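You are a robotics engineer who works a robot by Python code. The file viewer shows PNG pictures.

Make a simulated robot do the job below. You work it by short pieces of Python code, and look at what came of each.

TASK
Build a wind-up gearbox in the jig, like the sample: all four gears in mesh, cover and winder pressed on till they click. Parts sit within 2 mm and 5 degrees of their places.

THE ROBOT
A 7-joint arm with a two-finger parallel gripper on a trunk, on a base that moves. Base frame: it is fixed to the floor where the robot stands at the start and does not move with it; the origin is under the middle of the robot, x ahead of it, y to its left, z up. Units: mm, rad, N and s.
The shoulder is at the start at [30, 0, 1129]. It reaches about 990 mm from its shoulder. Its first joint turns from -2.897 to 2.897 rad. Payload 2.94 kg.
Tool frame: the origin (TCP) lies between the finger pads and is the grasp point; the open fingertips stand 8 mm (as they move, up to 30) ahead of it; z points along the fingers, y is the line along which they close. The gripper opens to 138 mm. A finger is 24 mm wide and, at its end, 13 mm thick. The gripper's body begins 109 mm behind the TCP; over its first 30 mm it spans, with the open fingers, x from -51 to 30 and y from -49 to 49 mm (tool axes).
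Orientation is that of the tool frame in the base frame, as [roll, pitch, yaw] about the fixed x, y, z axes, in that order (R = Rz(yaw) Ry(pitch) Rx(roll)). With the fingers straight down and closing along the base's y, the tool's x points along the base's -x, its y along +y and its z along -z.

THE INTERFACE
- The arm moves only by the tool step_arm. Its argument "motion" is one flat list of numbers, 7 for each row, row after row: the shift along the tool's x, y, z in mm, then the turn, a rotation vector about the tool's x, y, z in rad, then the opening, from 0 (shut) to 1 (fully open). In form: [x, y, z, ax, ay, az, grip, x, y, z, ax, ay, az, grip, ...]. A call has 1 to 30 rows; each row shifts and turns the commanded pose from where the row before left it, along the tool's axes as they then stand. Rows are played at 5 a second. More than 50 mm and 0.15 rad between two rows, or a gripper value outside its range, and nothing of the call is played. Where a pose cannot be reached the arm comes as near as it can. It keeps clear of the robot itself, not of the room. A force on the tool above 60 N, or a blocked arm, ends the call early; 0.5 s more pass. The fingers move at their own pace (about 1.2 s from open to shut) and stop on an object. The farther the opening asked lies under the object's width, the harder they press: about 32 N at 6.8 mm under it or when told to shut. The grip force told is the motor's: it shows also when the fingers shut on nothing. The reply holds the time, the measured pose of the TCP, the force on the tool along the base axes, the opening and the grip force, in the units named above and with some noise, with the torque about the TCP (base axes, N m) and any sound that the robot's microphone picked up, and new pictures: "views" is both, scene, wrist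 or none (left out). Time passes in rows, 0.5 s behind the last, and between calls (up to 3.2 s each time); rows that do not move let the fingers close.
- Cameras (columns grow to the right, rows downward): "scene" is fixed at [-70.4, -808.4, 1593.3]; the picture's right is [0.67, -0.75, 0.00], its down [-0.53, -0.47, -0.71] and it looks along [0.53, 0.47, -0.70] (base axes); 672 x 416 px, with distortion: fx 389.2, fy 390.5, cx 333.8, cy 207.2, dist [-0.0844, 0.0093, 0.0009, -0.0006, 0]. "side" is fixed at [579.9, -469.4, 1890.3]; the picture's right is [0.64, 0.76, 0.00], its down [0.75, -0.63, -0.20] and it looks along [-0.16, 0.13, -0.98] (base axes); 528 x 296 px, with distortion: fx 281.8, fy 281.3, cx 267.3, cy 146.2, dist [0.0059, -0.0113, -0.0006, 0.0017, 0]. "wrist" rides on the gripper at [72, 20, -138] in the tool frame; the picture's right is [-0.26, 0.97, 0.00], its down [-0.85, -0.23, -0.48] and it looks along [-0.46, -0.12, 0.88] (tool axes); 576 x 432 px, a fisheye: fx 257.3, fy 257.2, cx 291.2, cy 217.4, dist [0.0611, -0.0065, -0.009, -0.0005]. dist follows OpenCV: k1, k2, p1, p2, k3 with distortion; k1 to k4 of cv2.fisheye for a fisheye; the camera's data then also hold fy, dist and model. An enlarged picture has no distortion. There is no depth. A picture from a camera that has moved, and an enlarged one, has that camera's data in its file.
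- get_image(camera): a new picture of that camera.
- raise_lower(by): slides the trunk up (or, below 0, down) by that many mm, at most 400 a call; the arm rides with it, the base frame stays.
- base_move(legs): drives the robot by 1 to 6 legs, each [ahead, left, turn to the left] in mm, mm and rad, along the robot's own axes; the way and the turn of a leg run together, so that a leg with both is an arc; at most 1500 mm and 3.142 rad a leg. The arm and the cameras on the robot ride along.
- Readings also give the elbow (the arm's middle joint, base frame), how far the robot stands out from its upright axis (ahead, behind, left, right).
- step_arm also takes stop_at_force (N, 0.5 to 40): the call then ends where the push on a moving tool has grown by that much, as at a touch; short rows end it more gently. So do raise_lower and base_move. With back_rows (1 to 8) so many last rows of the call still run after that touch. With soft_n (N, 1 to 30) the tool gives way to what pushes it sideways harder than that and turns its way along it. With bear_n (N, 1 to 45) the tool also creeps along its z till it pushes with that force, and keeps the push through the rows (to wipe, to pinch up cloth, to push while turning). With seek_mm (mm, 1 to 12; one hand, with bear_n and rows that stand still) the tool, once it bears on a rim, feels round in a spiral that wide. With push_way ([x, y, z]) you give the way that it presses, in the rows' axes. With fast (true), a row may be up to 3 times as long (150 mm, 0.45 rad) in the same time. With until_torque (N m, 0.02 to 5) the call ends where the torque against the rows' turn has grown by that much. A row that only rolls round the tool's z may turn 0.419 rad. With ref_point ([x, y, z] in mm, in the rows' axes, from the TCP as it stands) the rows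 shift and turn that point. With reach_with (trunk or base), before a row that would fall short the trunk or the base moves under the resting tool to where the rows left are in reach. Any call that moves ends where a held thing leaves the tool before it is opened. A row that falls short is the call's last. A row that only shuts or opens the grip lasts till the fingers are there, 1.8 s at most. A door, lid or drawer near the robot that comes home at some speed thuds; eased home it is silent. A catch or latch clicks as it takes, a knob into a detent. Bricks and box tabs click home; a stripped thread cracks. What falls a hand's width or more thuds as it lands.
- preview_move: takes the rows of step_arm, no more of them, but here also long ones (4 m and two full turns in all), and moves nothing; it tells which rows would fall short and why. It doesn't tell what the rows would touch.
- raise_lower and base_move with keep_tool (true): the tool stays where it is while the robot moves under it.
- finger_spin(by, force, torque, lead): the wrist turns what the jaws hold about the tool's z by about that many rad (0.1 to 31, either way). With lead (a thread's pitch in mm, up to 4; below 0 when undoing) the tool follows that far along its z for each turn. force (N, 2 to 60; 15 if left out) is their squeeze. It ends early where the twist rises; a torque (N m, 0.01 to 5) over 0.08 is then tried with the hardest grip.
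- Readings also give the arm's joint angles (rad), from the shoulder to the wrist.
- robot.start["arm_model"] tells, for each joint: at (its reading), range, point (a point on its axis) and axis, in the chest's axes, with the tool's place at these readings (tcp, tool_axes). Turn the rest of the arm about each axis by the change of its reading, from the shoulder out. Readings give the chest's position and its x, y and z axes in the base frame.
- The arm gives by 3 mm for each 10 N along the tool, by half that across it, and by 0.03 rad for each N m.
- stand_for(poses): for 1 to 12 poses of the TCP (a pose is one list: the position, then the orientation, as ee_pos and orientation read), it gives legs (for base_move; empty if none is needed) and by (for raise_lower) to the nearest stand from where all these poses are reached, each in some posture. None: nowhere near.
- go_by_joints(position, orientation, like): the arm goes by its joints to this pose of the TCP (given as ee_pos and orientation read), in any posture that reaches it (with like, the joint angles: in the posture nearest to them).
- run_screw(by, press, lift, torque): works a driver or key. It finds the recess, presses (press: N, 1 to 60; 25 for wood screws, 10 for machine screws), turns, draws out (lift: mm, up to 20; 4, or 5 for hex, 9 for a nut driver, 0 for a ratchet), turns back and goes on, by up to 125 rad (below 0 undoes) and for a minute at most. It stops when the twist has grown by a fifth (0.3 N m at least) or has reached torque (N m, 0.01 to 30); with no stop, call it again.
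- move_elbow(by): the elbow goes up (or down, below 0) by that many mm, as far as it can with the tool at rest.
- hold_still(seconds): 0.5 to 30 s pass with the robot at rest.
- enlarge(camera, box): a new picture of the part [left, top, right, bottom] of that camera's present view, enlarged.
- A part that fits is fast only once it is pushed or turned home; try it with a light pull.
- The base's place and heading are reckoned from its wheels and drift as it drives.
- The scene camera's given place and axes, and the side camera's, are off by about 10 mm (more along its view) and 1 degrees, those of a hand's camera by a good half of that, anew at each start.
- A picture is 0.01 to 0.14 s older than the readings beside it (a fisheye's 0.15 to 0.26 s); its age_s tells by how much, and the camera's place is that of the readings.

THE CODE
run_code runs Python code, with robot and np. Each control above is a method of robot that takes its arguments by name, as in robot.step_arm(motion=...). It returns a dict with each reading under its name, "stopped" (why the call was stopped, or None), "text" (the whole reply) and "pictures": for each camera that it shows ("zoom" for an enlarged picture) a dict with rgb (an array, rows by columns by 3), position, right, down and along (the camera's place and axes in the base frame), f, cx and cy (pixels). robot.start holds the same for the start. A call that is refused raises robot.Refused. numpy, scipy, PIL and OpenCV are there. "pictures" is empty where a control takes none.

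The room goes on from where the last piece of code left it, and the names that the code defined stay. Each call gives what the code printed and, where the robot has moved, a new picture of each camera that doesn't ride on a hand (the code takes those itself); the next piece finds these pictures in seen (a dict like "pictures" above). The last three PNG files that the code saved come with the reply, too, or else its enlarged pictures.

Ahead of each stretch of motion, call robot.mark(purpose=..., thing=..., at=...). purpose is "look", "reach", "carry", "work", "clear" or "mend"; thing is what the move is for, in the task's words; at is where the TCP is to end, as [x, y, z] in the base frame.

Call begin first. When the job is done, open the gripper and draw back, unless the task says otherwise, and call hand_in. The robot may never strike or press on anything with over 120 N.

Request:
begin()

```text
The code runs in /workdir/runs/start0.
time: 0.0
ee_pos: [103.9, -314.4, 1097.4]
orientation: [3.13, -0.052, 3.14]
wrist_force: [0.2, -0.3, -0.2]
moment: [0.03, 0.02, 0.01]
gripper_width: 138.1
finger_force: 0.0
joint angles: [-0.07, -0.316, -1.171, 2.114, -0.353, 1.213, -0.941]
elbow: [-67.8, -37.9, 1475.4]
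trunk travel left (down, up): [-349.0, 105.0]
robot x, y, heading: [-2.0, 0.6, 0.004]
stands out: [283.0, 283.0, 283.0, 409.0]
chest position: [-0.2, -0.6, 1129.0]
chest axes: [[1.0, 0.0, 0.0], [0.0, 1.0, 0.0], [0.0, 0.0, 1.0]]
at 0 s; pictures: scene, side
```

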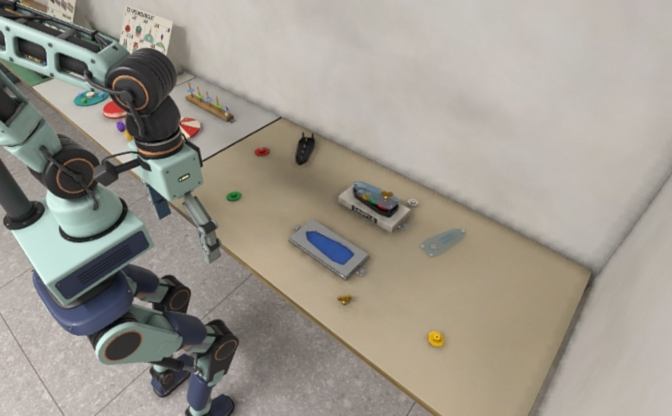

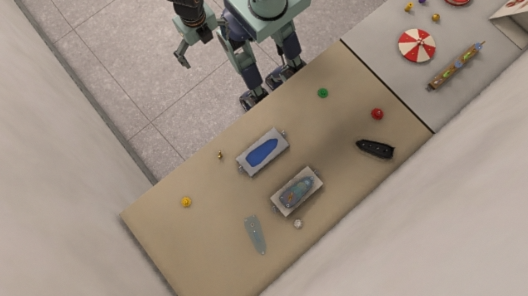

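```python
print(robot.start.keys())
print(robot.start['text'])
print(robot.start['arm_model'])
for k,v in robot.start['pictures'].items():
    print(k,{a:(b if a!='rgb' else b.shape) for a,b in v.items()})
z=robot.enlarge(camera='scene',box=[325,165,435,245])
z2=robot.enlarge(camera='scene',box=[275,210,385,290])
z3=robot.enlarge(camera='side',box=[260,155,340,235])
print({a:(b if a!='rgb' else b.shape) for a,b in z['pictures']['zoom'].items()})
```

```text
dict_keys(['stopped', 'text', 'time', 'ee_pos', 'orientation', 'wrist_force', 'moment', 'gripper_width', 'finger_force', 'joint angles', 'elbow', 'trunk travel left (down, up)', 'robot x, y, heading', 'stands out', 'chest position', 'chest axes', 'pictures', 'arm_model'])
time: 0.0
ee_pos: [103.9, -314.4, 1097.4]
orientation: [3.13, -0.052, 3.14]
wrist_force: [0.2, -0.3, -0.2]
moment: [0.03, 0.02, 0.01]
gripper_width: 138.1
finger_force: 0.0
joint angles: [-0.07, -0.316, -1.171, 2.114, -0.353, 1.213, -0.941]
elbow: [-67.8, -37.9, 1475.4]
trunk travel left (down, up): [-349.0, 105.0]
robot x, y, heading: [-2.0, 0.6, 0.004]
stands out: [283.0, 283.0, 283.0, 409.0]
chest position: [-0.2, -0.6, 1129.0]
chest axes: [[1.0, 0.0, 0.0], [0.0, 1.0, 0.0], [0.0, 0.0, 1.0]]
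{'at': [-0.07051, -0.31503, -1.17042, 2.11324, -0.35186, 1.213, -0.94021], 'range': [[-2.86234, 2.86234], [-1.46608, 2.05949], [-2.56563, 2.56563], [0.03491, 2.56563], [-2.86234, 2.86234], [-2.00713, 2.00713], [-3.00197, 3.00197]], 'point': [[30.0, 0.0, -140.0], [30.0, 0.0, 0.0], [-3.4, -2.4, 102.7], [-66.4, -38.4, 346.4], [-8.3, -139.1, 333.0], [118.3, -318.4, 240.8], [114.7, -317.5, 170.9]], 'axis': [[0.0, 0.0, -1.0], [-0.0705, 0.9975, 0.0], [-0.3091, -0.0219, 0.9508], [0.8459, 0.4505, 0.2854], [0.5317, -0.7531, -0.3875], [0.808, 0.5881, -0.0342], [-0.0514, 0.0125, -0.9986]], 'slides': [False, False, False, False, False, False, False], 'tcp': [104.3, -315.0, -30.8], 'tool_axes': [[-0.9987, 0.0018, 0.0514], [0.0024, 0.9999, 0.0124], [-0.0514, 0.0125, -0.9986]]}
scene {'position': array([ -70.4, -808.4, 1593.3]), 'right': array([ 0.6653, -0.7466,  0.    ]), 'down': array([-0.5261, -0.4688, -0.7095]), 'along': array([ 0.5297,  0.4721, -0.7047]), 'f': 389.2, 'cx': 333.8, 'cy': 207.2, 'fy': 390.5, 'dist': array([-0.0844,  0.0093,  0.0009, -0.0006,  0.    ]), 'model': 'radial', 'age_s': 0.087, 'rgb': (416, 672, 3)}
wrist {'position': array([  38.5, -297.7, 1240.6]), 'right': array([ 2.617e-01,  9.651e-01, -8.000e-04]), 'down': array([ 0.8718, -0.2359,  0.4293]), 'along': array([ 0.4141, -0.113 , -0.9032]), 'f': 257.3, 'cx': 291.2, 'cy': 217.4, 'fy': 257.2, 'dist': array([ 0.0611, -0.0065, -0.009 , -0.0005]), 'model': 'fisheye', 'age_s': 0.186, 'rgb': (432, 576, 3)}
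side {'position': array([ 579.9, -469.4, 1890.3]), 'right': array([0.6442, 0.7649, 0.    ]), 'down': array([ 0.7488, -0.6307, -0.2038]), 'along': array([-0.1559,  0.1313, -0.979 ]), 'f': 281.8, 'cx': 267.3, 'cy': 146.2, 'fy': 281.3, 'dist': array([ 0.0059, -0.0113, -0.0006,  0.0017,  0.    ]), 'model': 'radial', 'age_s': 0.05, 'rgb': (296, 528, 3)}
{'position': array([ -70.4, -808.4, 1593.3]), 'right': array([ 0.6653, -0.7466,  0.    ]), 'down': array([-0.5261, -0.4688, -0.7095]), 'along': array([ 0.5297,  0.4721, -0.7047]), 'f': 2017.0, 'cx': 94.5, 'cy': 219.5, 'age_s': 0.087, 'rgb': (416, 672, 3)}
at 0 s; pictures: 002_zoom.png, 003_zoom.png, 004_zoom.png
```

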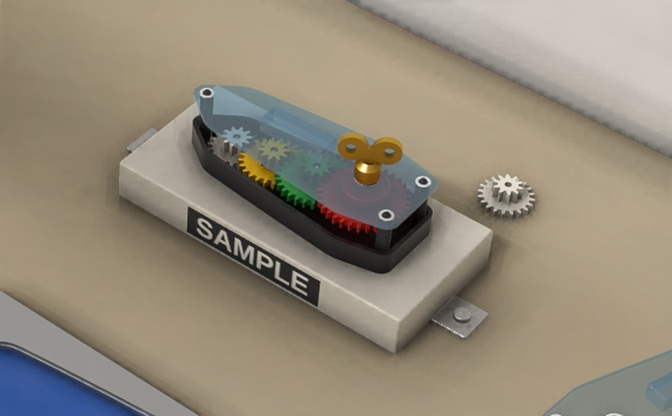

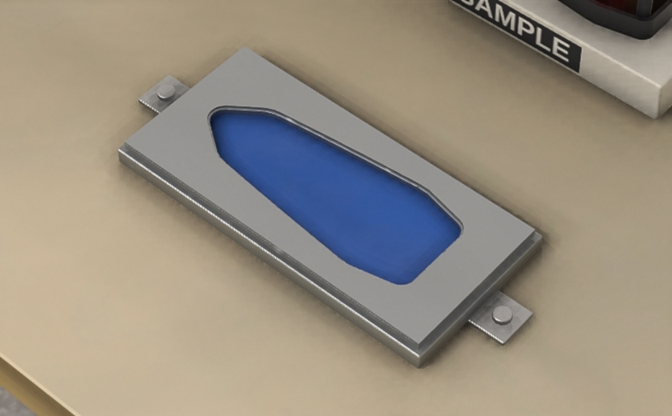

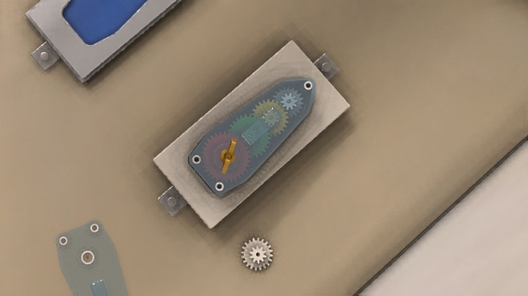

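```python
from PIL import Image
import cv2, os
Z={}
def zoom(name,cam,box,save=True):
    z=robot.enlarge(camera=cam,box=box)['pictures']['zoom']
    Z[name]=z
    return z
def sheet(names,fn,cols=2):
    ims=[Z[n]['rgb'] if isinstance(n,str) else n for n in names]
    h=max(i.shape[0] for i in ims); w=max(i.shape[1] for i in ims)
    rows=(len(ims)+cols-1)//cols
    S=np.zeros((rows*h,cols*w,3),np.uint8)
    for k,i in enumerate(ims):
        S[(k//cols)*h:(k//cols)*h+i.shape[0],(k%cols)*w:(k%cols)*w+i.shape[1]]=i
    Image.fromarray(S).save(fn)
def zc(name,cam,c,w):
    ar=416/672 if cam=='scene' else (296/528 if cam=='side' else 432/576)
    return zoom(name,cam,[c[0]-w/2,c[1]-w*ar/2,c[0]+w/2,c[1]+w*ar/2])
zc('sc_house','scene',(305,149),70)
zc('sc_red','scene',(262,152),50)
zc('sc_green','scene',(234,196),50)
zc('sc_yel','scene',(436,339),50)
sheet(['sc_house','sc_red','sc_green','sc_yel'],'a.png')
zc('sc_key','scene',(345,299),50)
zc('sc_cover','scene',(443,241),70)
zc('sc_white','scene',(412,202),50)
zc('sc_sample','scene',(376,199),70)
sheet(['sc_key','sc_cover','sc_white','sc_sample'],'b.png')
zc('sd_house','side',(375,149),70)
zc('sd_cover','side',(256,235),88)
zc('sd_jig','side',(262,152),100)
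zc('sd_sample','side',(297,192),70)
zc('sd_key','side',(220,155),50)
zc('sd_red','side',(377,114),50)
sheet(['sd_house','sd_cover','sd_jig','sd_sample','sd_key','sd_red'],'c.png')
```

```text
at 0 s; pictures: a.png, b.png, c.png
```

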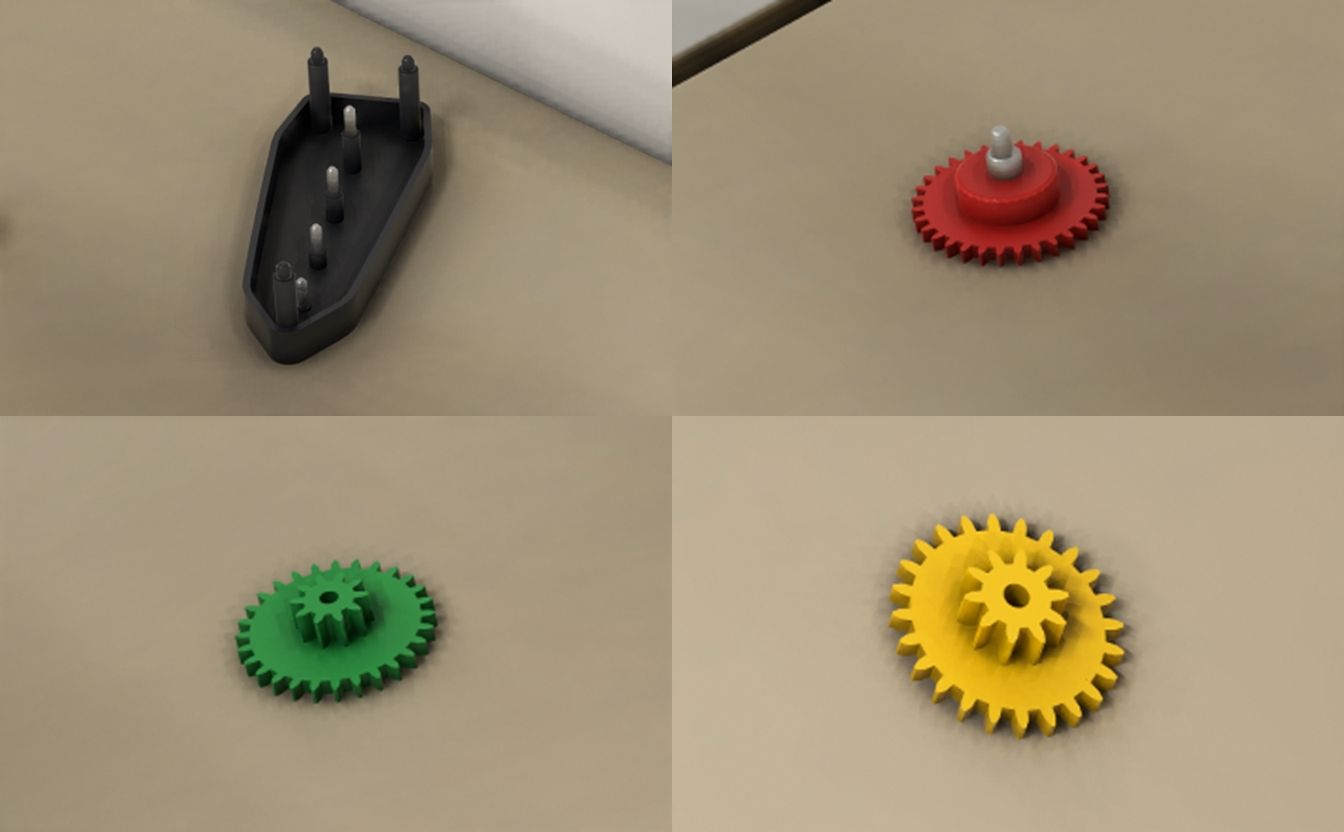

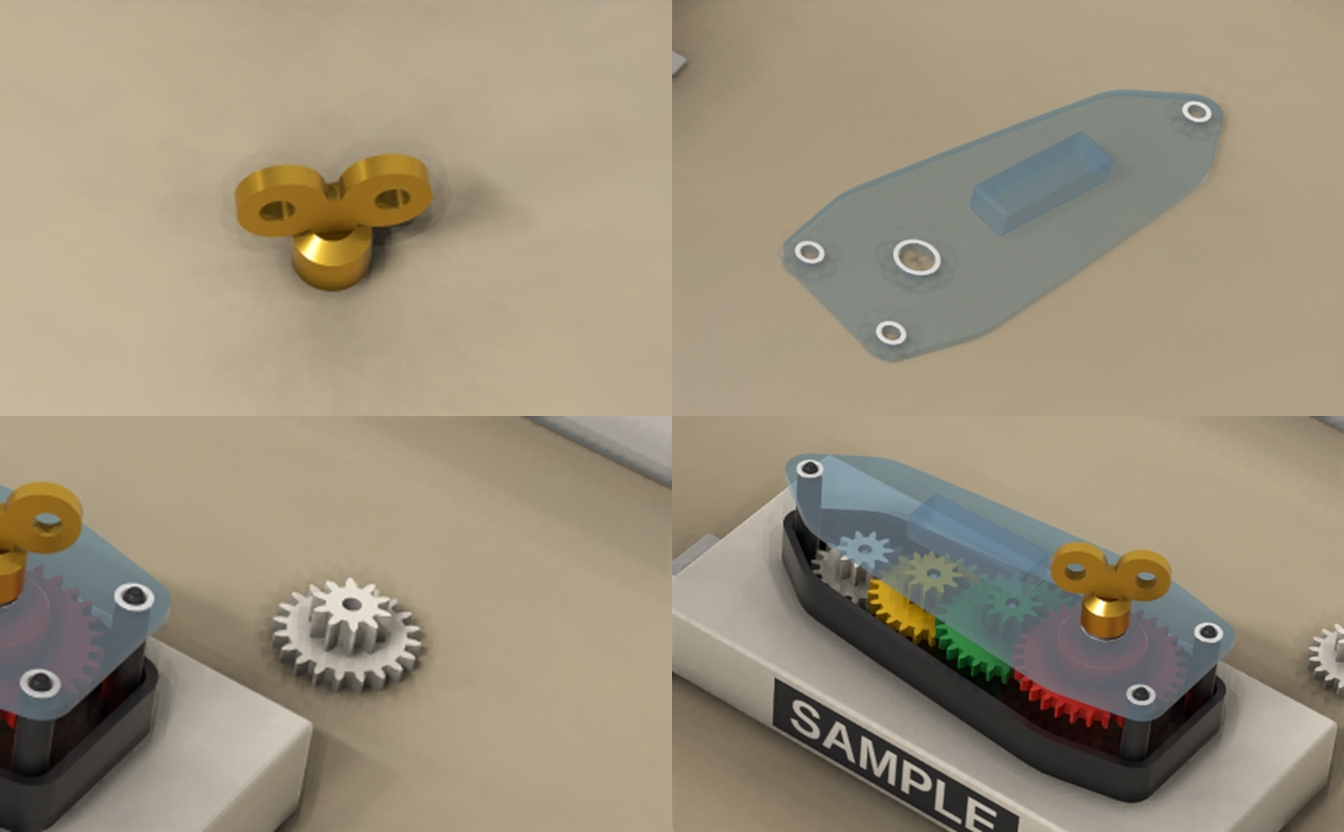

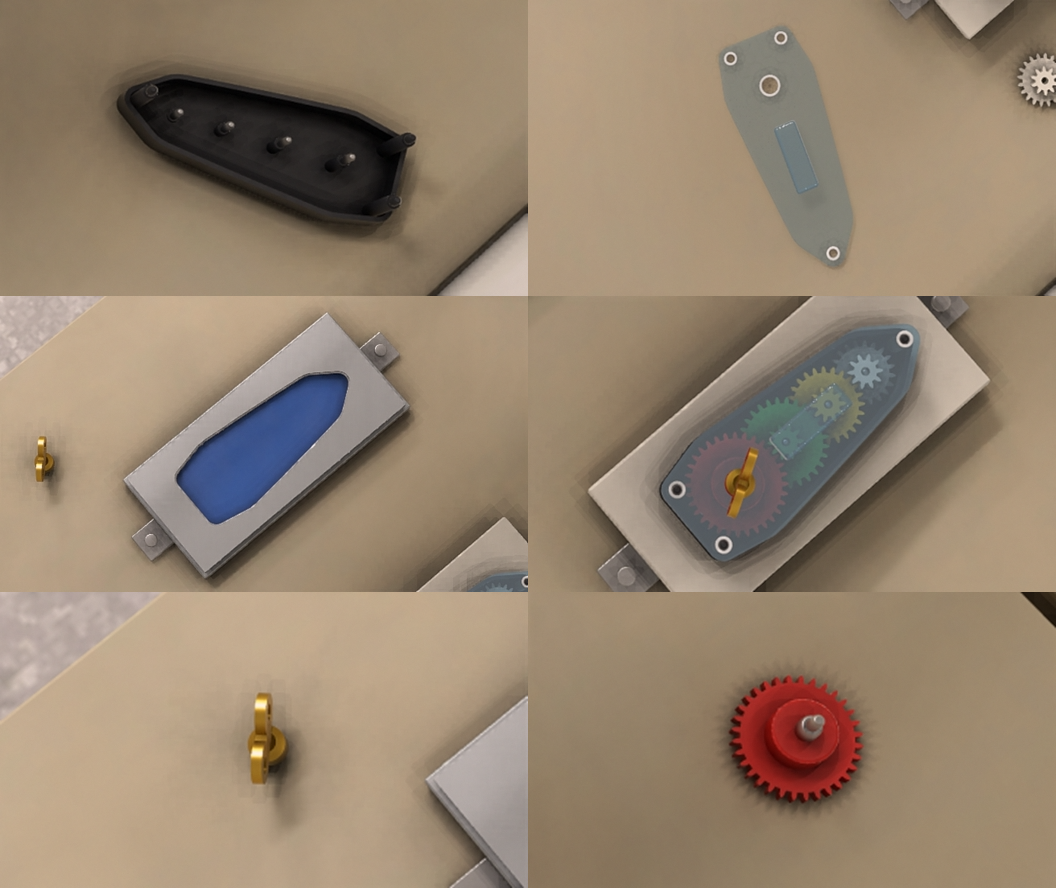

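```python
from scipy.spatial.transform import Rotation as Rot
from scipy.optimize import least_squares
np.set_printoptions(precision=2,suppress=True,linewidth=150)
def Rcam(c): return np.array([c['right'],c['down'],c['along']],float)
def ray(c,uv):
    u,v=uv
    m=c.get('model')
    K=np.array([[c['f'],0,c['cx']],[0,c.get('fy',c['f']),c['cy']],[0,0,1.]])
    p=np.array([[[u,v]]],float)
    if m=='fisheye': x=cv2.fisheye.undistortPoints(p,K,np.array(c['dist'],float))[0,0]
    elif m=='radial': x=cv2.undistortPoints(p,K,np.array(c['dist'],float))[0,0]
    else: x=np.array([(u-c['cx'])/c['f'],(v-c['cy'])/c.get('fy',c['f'])])
    d=Rcam(c).T@np.array([x[0],x[1],1.])
    return np.array(c['position'],float),d/np.linalg.norm(d)
def proj(c,P):
    P=np.atleast_2d(np.array(P,float))
    q=(P-np.array(c['position']))@Rcam(c).T
    m=c.get('model')
    x=q[:,0]/q[:,2]; y=q[:,1]/q[:,2]
    if m=='fisheye':
        r=np.hypot(q[:,0],q[:,1]); th=np.arctan2(r,q[:,2]); k=c['dist']
        td=th*(1+k[0]*th**2+k[1]*th**4+k[2]*th**6+k[3]*th**8)
        x=td*q[:,0]/np.maximum(r,1e-9); y=td*q[:,1]/np.maximum(r,1e-9)
    elif m=='radial':
        k1,k2,p1,p2,k3=c['dist']; r2=x*x+y*y; s=1+k1*r2+k2*r2**2+k3*r2**3
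        x,y=x*s+2*p1*x*y+p2*(r2+2*x*x),y*s+p1*(r2+2*y*y)+2*p2*x*y
    return np.stack([c['f']*x+c['cx'],c.get('fy',c['f'])*y+c['cy']],1)
def tri(obs):
    A=np.zeros((3,3));b=np.zeros(3);L=[]
    for c,uv in obs:
        o,d=ray(c,uv); M=np.eye(3)-np.outer(d,d); A+=M; b+=M@o; L.append((o,M))
    P=np.linalg.solve(A,b)
    return P,[round(float(np.linalg.norm(M@(P-o))),2) for o,M in L]
def onz(c,uv,z):
    o,d=ray(c,uv); return o+d*(z-o[2])/d[2]
print('cover holes')
for a,b in [((810-672,252),(781-528,38)),((891-672,332),(730-528,58)),((917-672,257),(769-528,85)),((1196-672,111),(833-528,253))]:
    print(tri([(Z['sc_cover'],a),(Z['sd_cover'],b)]))
print('house pins')
for a,b in [((349,108),(351,158)),((332,168),(288,141)),((316,226),(230,126)),((301,280),(180,113)),((317,50),(411,139)),((408,58),(397,201)),((284,266),(153,90))]:
    print(tri([(Z['sc_house'],a),(Z['sd_house'],b)]))
print('sample')
for a,b in [((810-672,467-416),(905-528,339-296)),((1141-672,693-416),(677-528,490-296)),((1209-672,631-416),(724-528,545-296))]:
    print(tri([(Z['sc_sample'],a),(Z['sd_sample'],b)]))
print('red',tri([(Z['sc_red'],(1001-672,128)),(Z['sd_red'],(816-528,722-592))]))
print('key',tri([(Z['sc_key'],(332,185)),(Z['sd_key'],(261,738-592))]))
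Image.fromarray(robot.start['pictures']['wrist']['rgb']).resize((1152,864)).save('w.png')
zc('sc_hand','scene',(185,215),130)
zc('sd_hand','side',(190,40),130)
sheet(['sc_hand','sd_hand'],'h.png')
```

```text
cover holes
(array([ 583.27, -540.08,  786.11]), [4.1, 4.1])
(array([ 572.03, -572.92,  787.88]), [4.47, 4.47])
(array([ 600.62, -564.27,  787.65]), [4.19, 4.19])
(array([ 703.48, -597.24,  788.15]), [3.5, 3.5])
house pins
(array([721.05,  26.6 , 796.89]), [0.64, 0.64])
(array([693.95,   9.35, 792.65]), [0.33, 0.33])
(array([668.99,  -6.67, 788.26]), [0.12, 0.12])
(array([647.3 , -20.08, 783.14]), [0.06, 0.06])
(array([733.07,  54.66, 803.77]), [0.77, 0.77])
(array([751.57,  25.32, 804.16]), [0.53, 0.53])
(array([628.21, -32.17, 806.46]), [0.52, 0.52])
sample
(array([ 613.48, -281.53,  840.49]), [1.95, 1.95])
(array([ 596.94, -416.35,  844.08]), [2.94, 2.94])
(array([ 631.26, -415.97,  843.86]), [2.87, 2.87])
red (array([590.36, 118.46, 791.41]), [0.52, 0.52])
key (array([ 315.44, -492.65,  802.85]), [4.88, 4.88])
at 0 s; pictures: w.png, h.png
```

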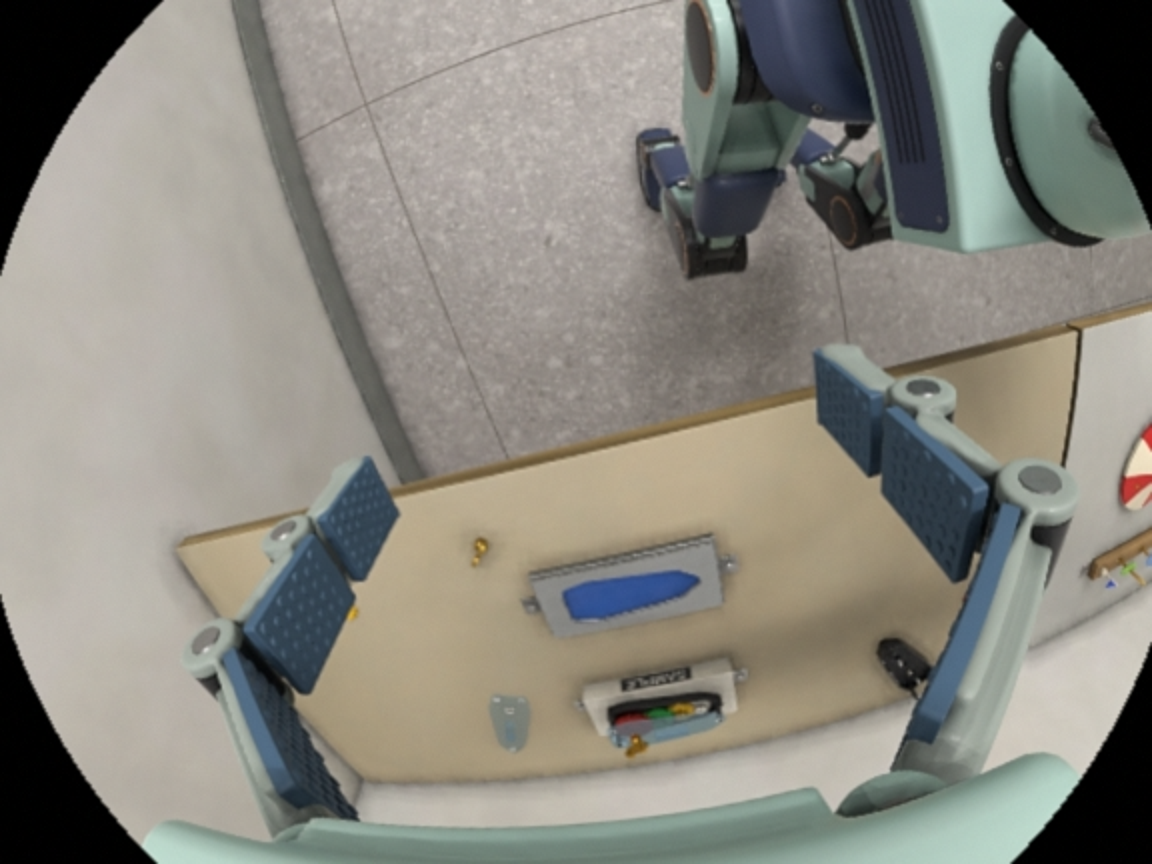

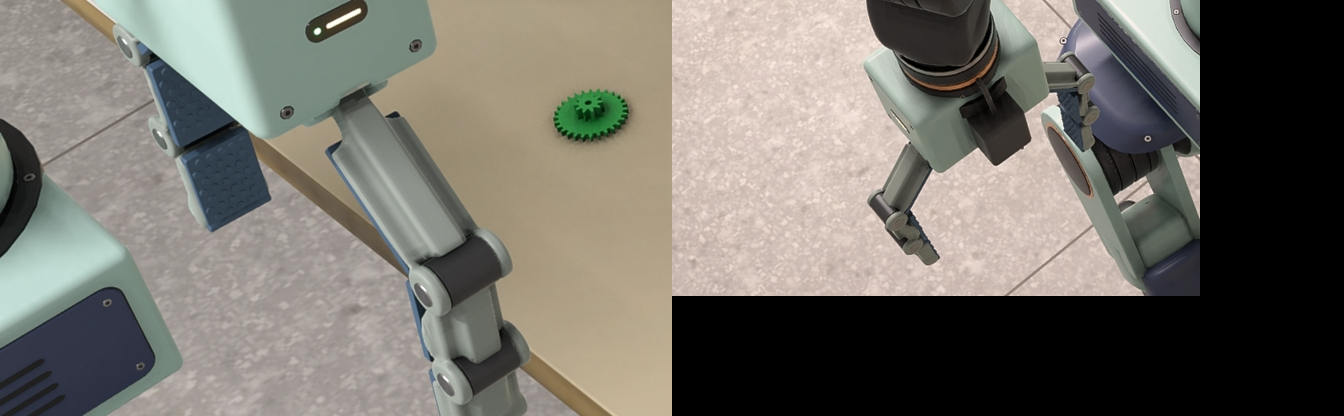

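```python
r0=robot.get_image(camera='wrist')
print(r0['text'])
zc('w0_jig','wrist',(315,293),120)
zc('w0_sample','wrist',(331,352),110)
zc('w0_cover','wrist',(255,360),96)
zc('w0_house','wrist',(452,333),96)
sheet(['w0_jig','w0_sample','w0_cover','w0_house'],'a.png')
print({a:(b if a!='rgb' else b.shape) for a,b in Z['w0_jig'].items()})
print({a:(b if a!='rgb' else b.shape) for a,b in Z['w0_house'].items()})
sc=robot.start['pictures']['scene']; sd=robot.start['pictures']['side']
for uv in [(120,213),(340,39),(434,133),(200,157)]: print(onz(sd,uv,775))
for uv in [(203,162),(281,117),(592,272),(436,413)]: print(onz(sc,uv,775))
zc('sc_house2','scene',(308,141),28)
zc('sc_house3','scene',(302,157),28)
zc('sc_red2','scene',(262,151),24)
zc('sc_sample2','scene',(360,193),30)
sheet(['sc_house2','sc_house3','sc_red2','sc_sample2'],'b.png')
```

```text
taken
{'position': array([  38.5, -297.7, 1240.6]), 'right': array([ 0.26,  0.97, -0.  ]), 'down': array([ 0.87, -0.24,  0.43]), 'along': array([ 0.41, -0.11, -0.9 ]), 'f': 1132.5, 'cx': 170.5, 'cy': -71.9, 'age_s': 0.186, 'rgb': (576, 576, 3)}
{'position': array([  38.5, -297.7, 1240.6]), 'right': array([ 0.26,  0.97, -0.  ]), 'down': array([ 0.87, -0.24,  0.43]), 'along': array([ 0.41, -0.11, -0.9 ]), 'f': 844.6, 'cx': -402.4, 'cy': -209.4, 'age_s': 0.186, 'rgb': (576, 576, 3)}
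[ 237.72 -924.85  775.  ]
[239.75 232.95 775.  ]
[797.17 234.03 775.  ]
[ 262.2  -555.07  775.  ]
[410.6  219.08 775.  ]
[780.51 227.14 775.  ]
[ 819.38 -932.61  775.  ]
[ 248.33 -796.62  775.  ]
at 0 s; pictures: a.png, b.png
```

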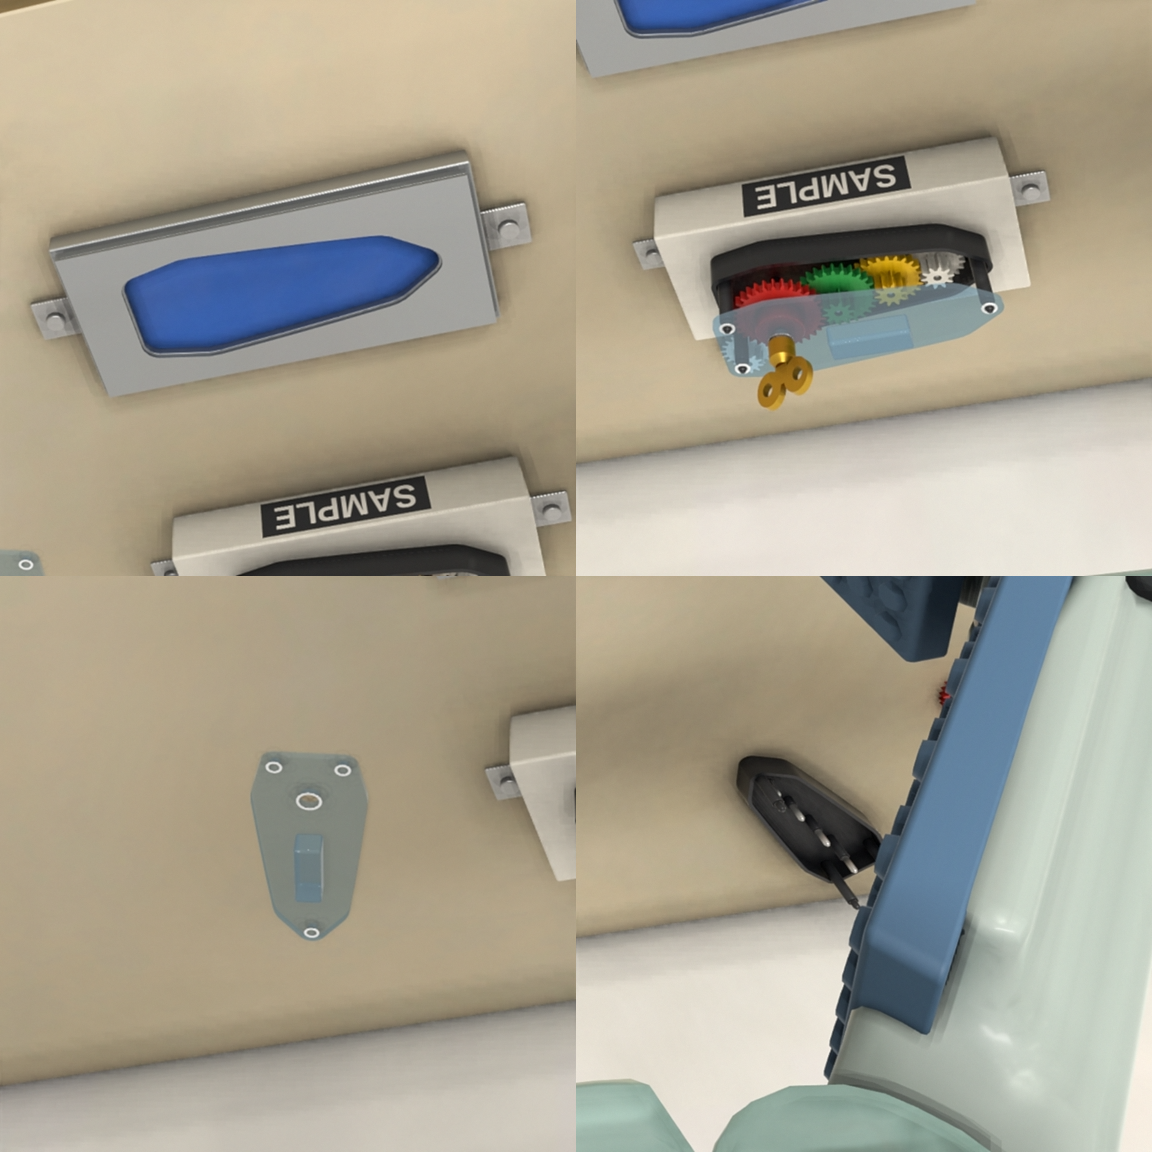

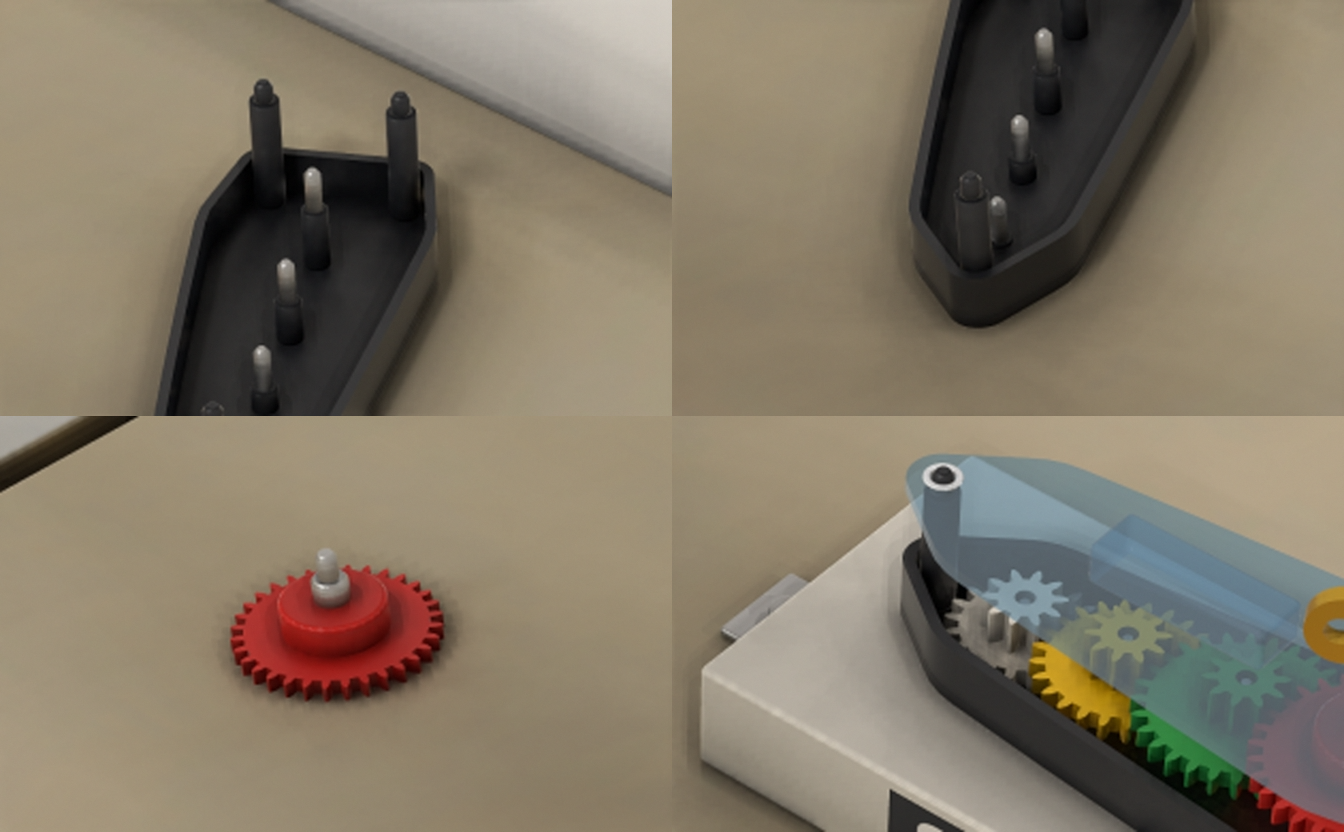

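```python
for k,v in Z.items(): print(k,v['f'],v['cx'],v['cy'],v['rgb'].shape)
zc('sc_jig','scene',(329,249),100)
zc('sc_smp','scene',(376,204),100)
zc('sd_jigA','side',(245,165),60)
zc('sd_jigB','side',(279,139),60)
zc('sd_smpA','side',(283,203),60)
zc('sd_smpB','side',(313,178),60)
zc('w0_jigA','wrist',(280,300),60)
zc('w0_jigB','wrist',(350,285),60)
zc('w0_smpA','wrist',(305,355),60)
zc('w0_smpB','wrist',(358,345),60)
zc('w0_cov','wrist',(255,360),60)
zc('w0_key','wrist',(240,275),60)
for k in ['sc_jig','sd_jigA','w0_jigA','w0_cov']: v=Z[k]; print(k,v['f'],v['cx'],v['cy'],v['rgb'].shape)
sheet(['sc_jig','sc_smp','sd_jigA','sd_jigB','sd_smpA','sd_smpB'],'a.png')
sheet(['w0_jigA','w0_jigB','w0_smpA','w0_smpB'],'b.png')
sheet(['w0_cov','w0_key'],'c.png')
```

```text
sc_house 3696.5 610.9 761.4 (416, 672, 3)
sc_red 5160.3 1293.5 942.1 (416, 672, 3)
sc_green 5142.2 1662.8 357.3 (416, 672, 3)
sc_yel 4935.4 -983.0 -1485.0 (416, 672, 3)
sc_key 5160.3 186.0 -1011.1 (416, 672, 3)
sc_cover 3643.8 -697.2 -111.0 (416, 672, 3)
sc_white 5169.4 -707.7 278.0 (416, 672, 3)
sc_sample 3722.6 -69.4 286.5 (416, 672, 3)
sd_house 2129.1 -547.8 126.7 (296, 528, 3)
sd_cover 1683.3 331.8 -383.6 (296, 528, 3)
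sd_jig 1486.6 291.9 117.3 (296, 528, 3)
sd_sample 2124.6 40.3 -198.0 (296, 528, 3)
sd_key 2973.2 763.4 55.1 (296, 528, 3)
sd_red 2982.1 -893.6 488.5 (296, 528, 3)
sc_hand 1932.6 1089.6 168.9 (416, 672, 3)
sd_hand 1141.1 577.6 578.8 (296, 528, 3)
w0_jig 1132.5 170.5 -71.9 (576, 576, 3)
w0_sample 1122.9 76.3 -387.4 (576, 576, 3)
w0_cover 1290.6 507.3 -531.3 (576, 576, 3)
w0_house 844.6 -402.4 -209.4 (576, 576, 3)
sc_house2 5573.2 706.5 1156.4 (416, 672, 3)
sc_house3 5573.2 792.2 926.0 (416, 672, 3)
sc_red2 5573.2 1368.9 1014.3 (416, 672, 3)
sc_sample2 5573.2 -39.8 410.8 (416, 672, 3)
sc_jig 2605.4 367.9 -71.9 (416, 672, 3)
sd_jigA 2475.2 459.8 -17.6 (296, 528, 3)
w0_jigA 2148.7 386.9 -430.4 (576, 576, 3)
w0_cov 2118.2 630.1 -1024.3 (576, 576, 3)
at 0 s; pictures: a.png, b.png, c.png
```

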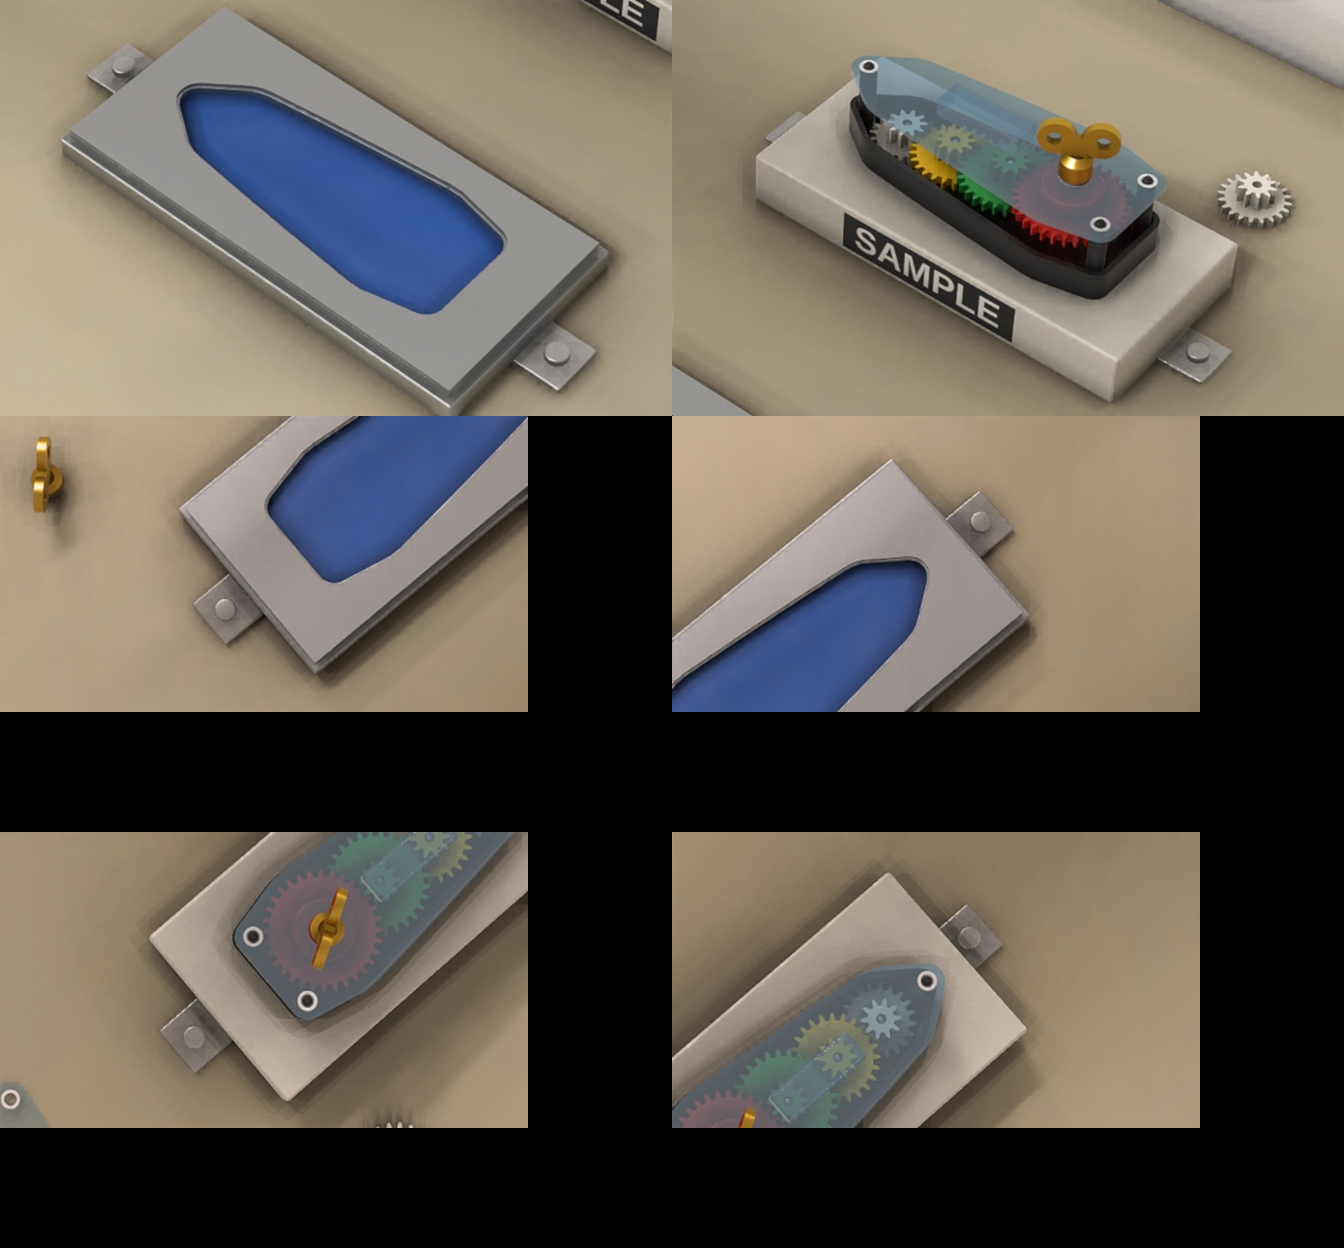

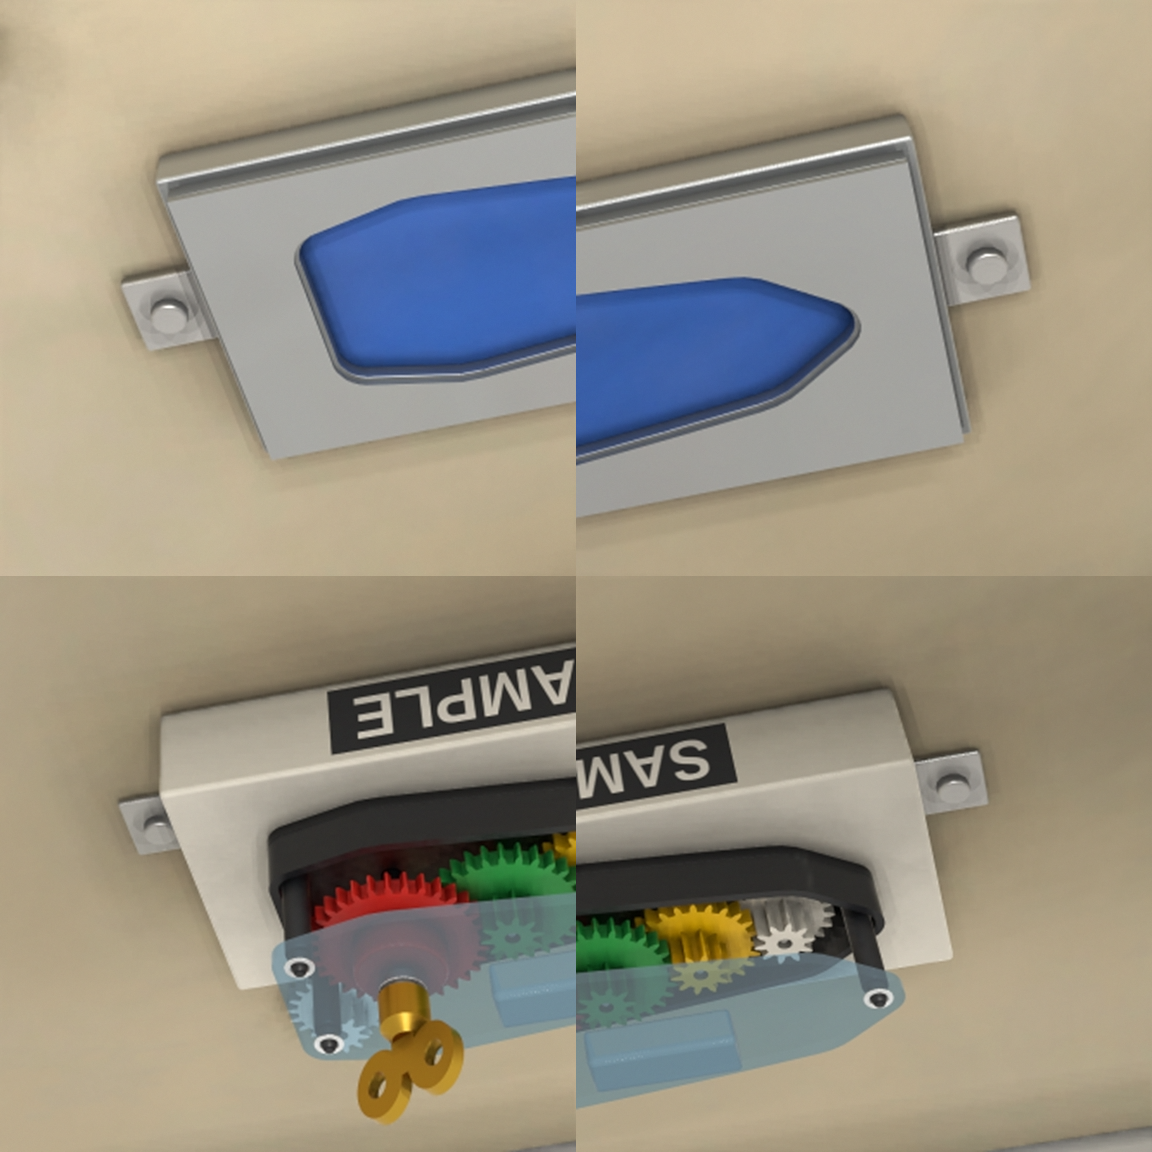

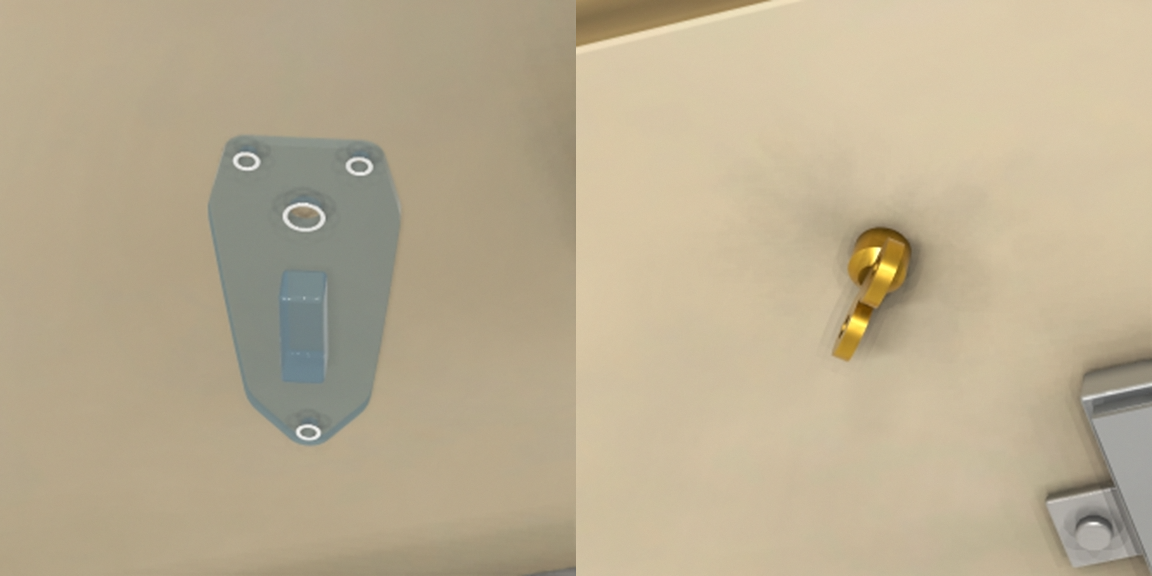

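```python
def ring(name,uv,r):
    # centre of a white ring, by ellipse fit to its bright pixels
    im=Z[name]['rgb'].astype(float).min(2)
    u,v=uv
    for it in range(2):
        yy,xx=np.mgrid[:im.shape[0],:im.shape[1]]
        m=(xx-u)**2+(yy-v)**2<=r*r
        hi=np.percentile(im[m],97); lo=np.percentile(im[m],35)
        w=np.clip((im-(lo+0.5*(hi-lo)))/(0.5*(hi-lo)),0,1)*m
        ys,xs=np.nonzero(w>0); ww=w[ys,xs]
        def f(p):
            c,s=np.cos(p[4]),np.sin(p[4]); dx=xs-p[0]; dy=ys-p[1]
            a=(c*dx+s*dy)/p[2]; b=(-s*dx+c*dy)/p[3]
            return (np.hypot(a,b)-1)*np.sqrt(ww)*np.sqrt(p[2]*p[3])
        p=least_squares(f,[u,v,r*0.65,r*0.55,0.1],loss='soft_l1').x
        u,v=p[:2]
    return (u,v)
OBS=[]  # (point, picture, uv, sigma px)
def add(pt,name,uv,s=1.0): OBS.append((pt,name,(float(uv[0]),float(uv[1])),s))
def addr(pt,name,uv,r):
    q=ring(name,uv,r); 
    if np.hypot(q[0]-uv[0],q[1]-uv[1])>2.5: print('moved',pt,name,uv,q)
    add(pt,name,q,0.5)
add('jA','sc_jig',(557,352));add('jA','sd_jigA',(225,193));add('jA','w0_jigA',(169,318))
add('jB','sc_jig',(123,64));add('jB','sd_jigB',(309,105));add('jB','w0_jigB',(412,267))
add('sA','sc_smp',(526,351));add('sA','sd_smpA',(194,205));add('sA','w0_smpA',(157,255),1.5)
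add('sB','sd_smpB',(298,105));add('sB','w0_smpB',(378,213))
addr('s1','sc_smp',(197,66),13);addr('s1','sd_smpB',(255,149),14);addr('s1','w0_smpB',(302,423),19)
addr('s2','sc_smp',(428,224),14);addr('s2','sd_smpA',(253,104),14);addr('s2','w0_smpA',(299,392),19)
addr('s3','sc_smp',(475,181),14);addr('s3','sd_smpA',(307,168),14);addr('s3','w0_smpA',(328,468),19)
for pt,a,b,c,k in [('c2',(138,252),(253,38),(359,166),1),('c3',(219,332),(202,58),(246,161),1),('c0',(245,257),(241,85),(304,217),1.55),('c1',(524,111),(305,253),(308,432),1)]:
    addr(pt,'sc_cover',a,20*k);addr(pt,'sd_cover',b,9*k);addr(pt,'w0_cov',c,18*k)
for pt,a,b in [('hr',(349,109),(351,158)),('hg',(332,169),(288,141)),('hy',(316,227),(230,126)),('hw',(301,281),(180,113)),('h2',(317,51),(411,139)),('h3',(408,59),(397,201)),('h1',(284,266),(153,90))]:
    add(pt,'sc_house',a,2);add(pt,'sd_house',b,2)
add('hr','w0_house',(277,293),1.5);add('hg','w0_house',(251,267),1.5);add('hy','w0_house',(225,242),1.5);add('hw','w0_house',(204,218),1.5)
add('red','sc_red',(329,130),2);add('red','sd_red',(288,130),2)
zc('sd_green','side',(322,93),50);zc('sd_yel','side',(186,202),50);zc('sd_white','side',(298,223),50)
zc('sd_tc1','side',(120,215),50);zc('sd_tc2','side',(340,39),50);zc('sd_tc3','side',(434,133),50)
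sheet(['sd_green','sd_yel','sd_white','sd_tc1','sd_tc2','sd_tc3'],'a.png')
zc('sc_tc3','scene',(281,117),60);zc('sc_tc4','scene',(592,272),60);zc('w0_tc1','wrist',(92,273),60);zc('w0_tc2','wrist',(535,165),60)
sheet(['sc_tc3','sc_tc4','w0_tc1','w0_tc2'],'b.png')
```

```text
code6:14: RuntimeWarning: invalid value encountered in sqrt
  return (np.hypot(a,b)-1)*np.sqrt(ww)*np.sqrt(p[2]*p[3])
at 0 s; pictures: a.png, b.png
```

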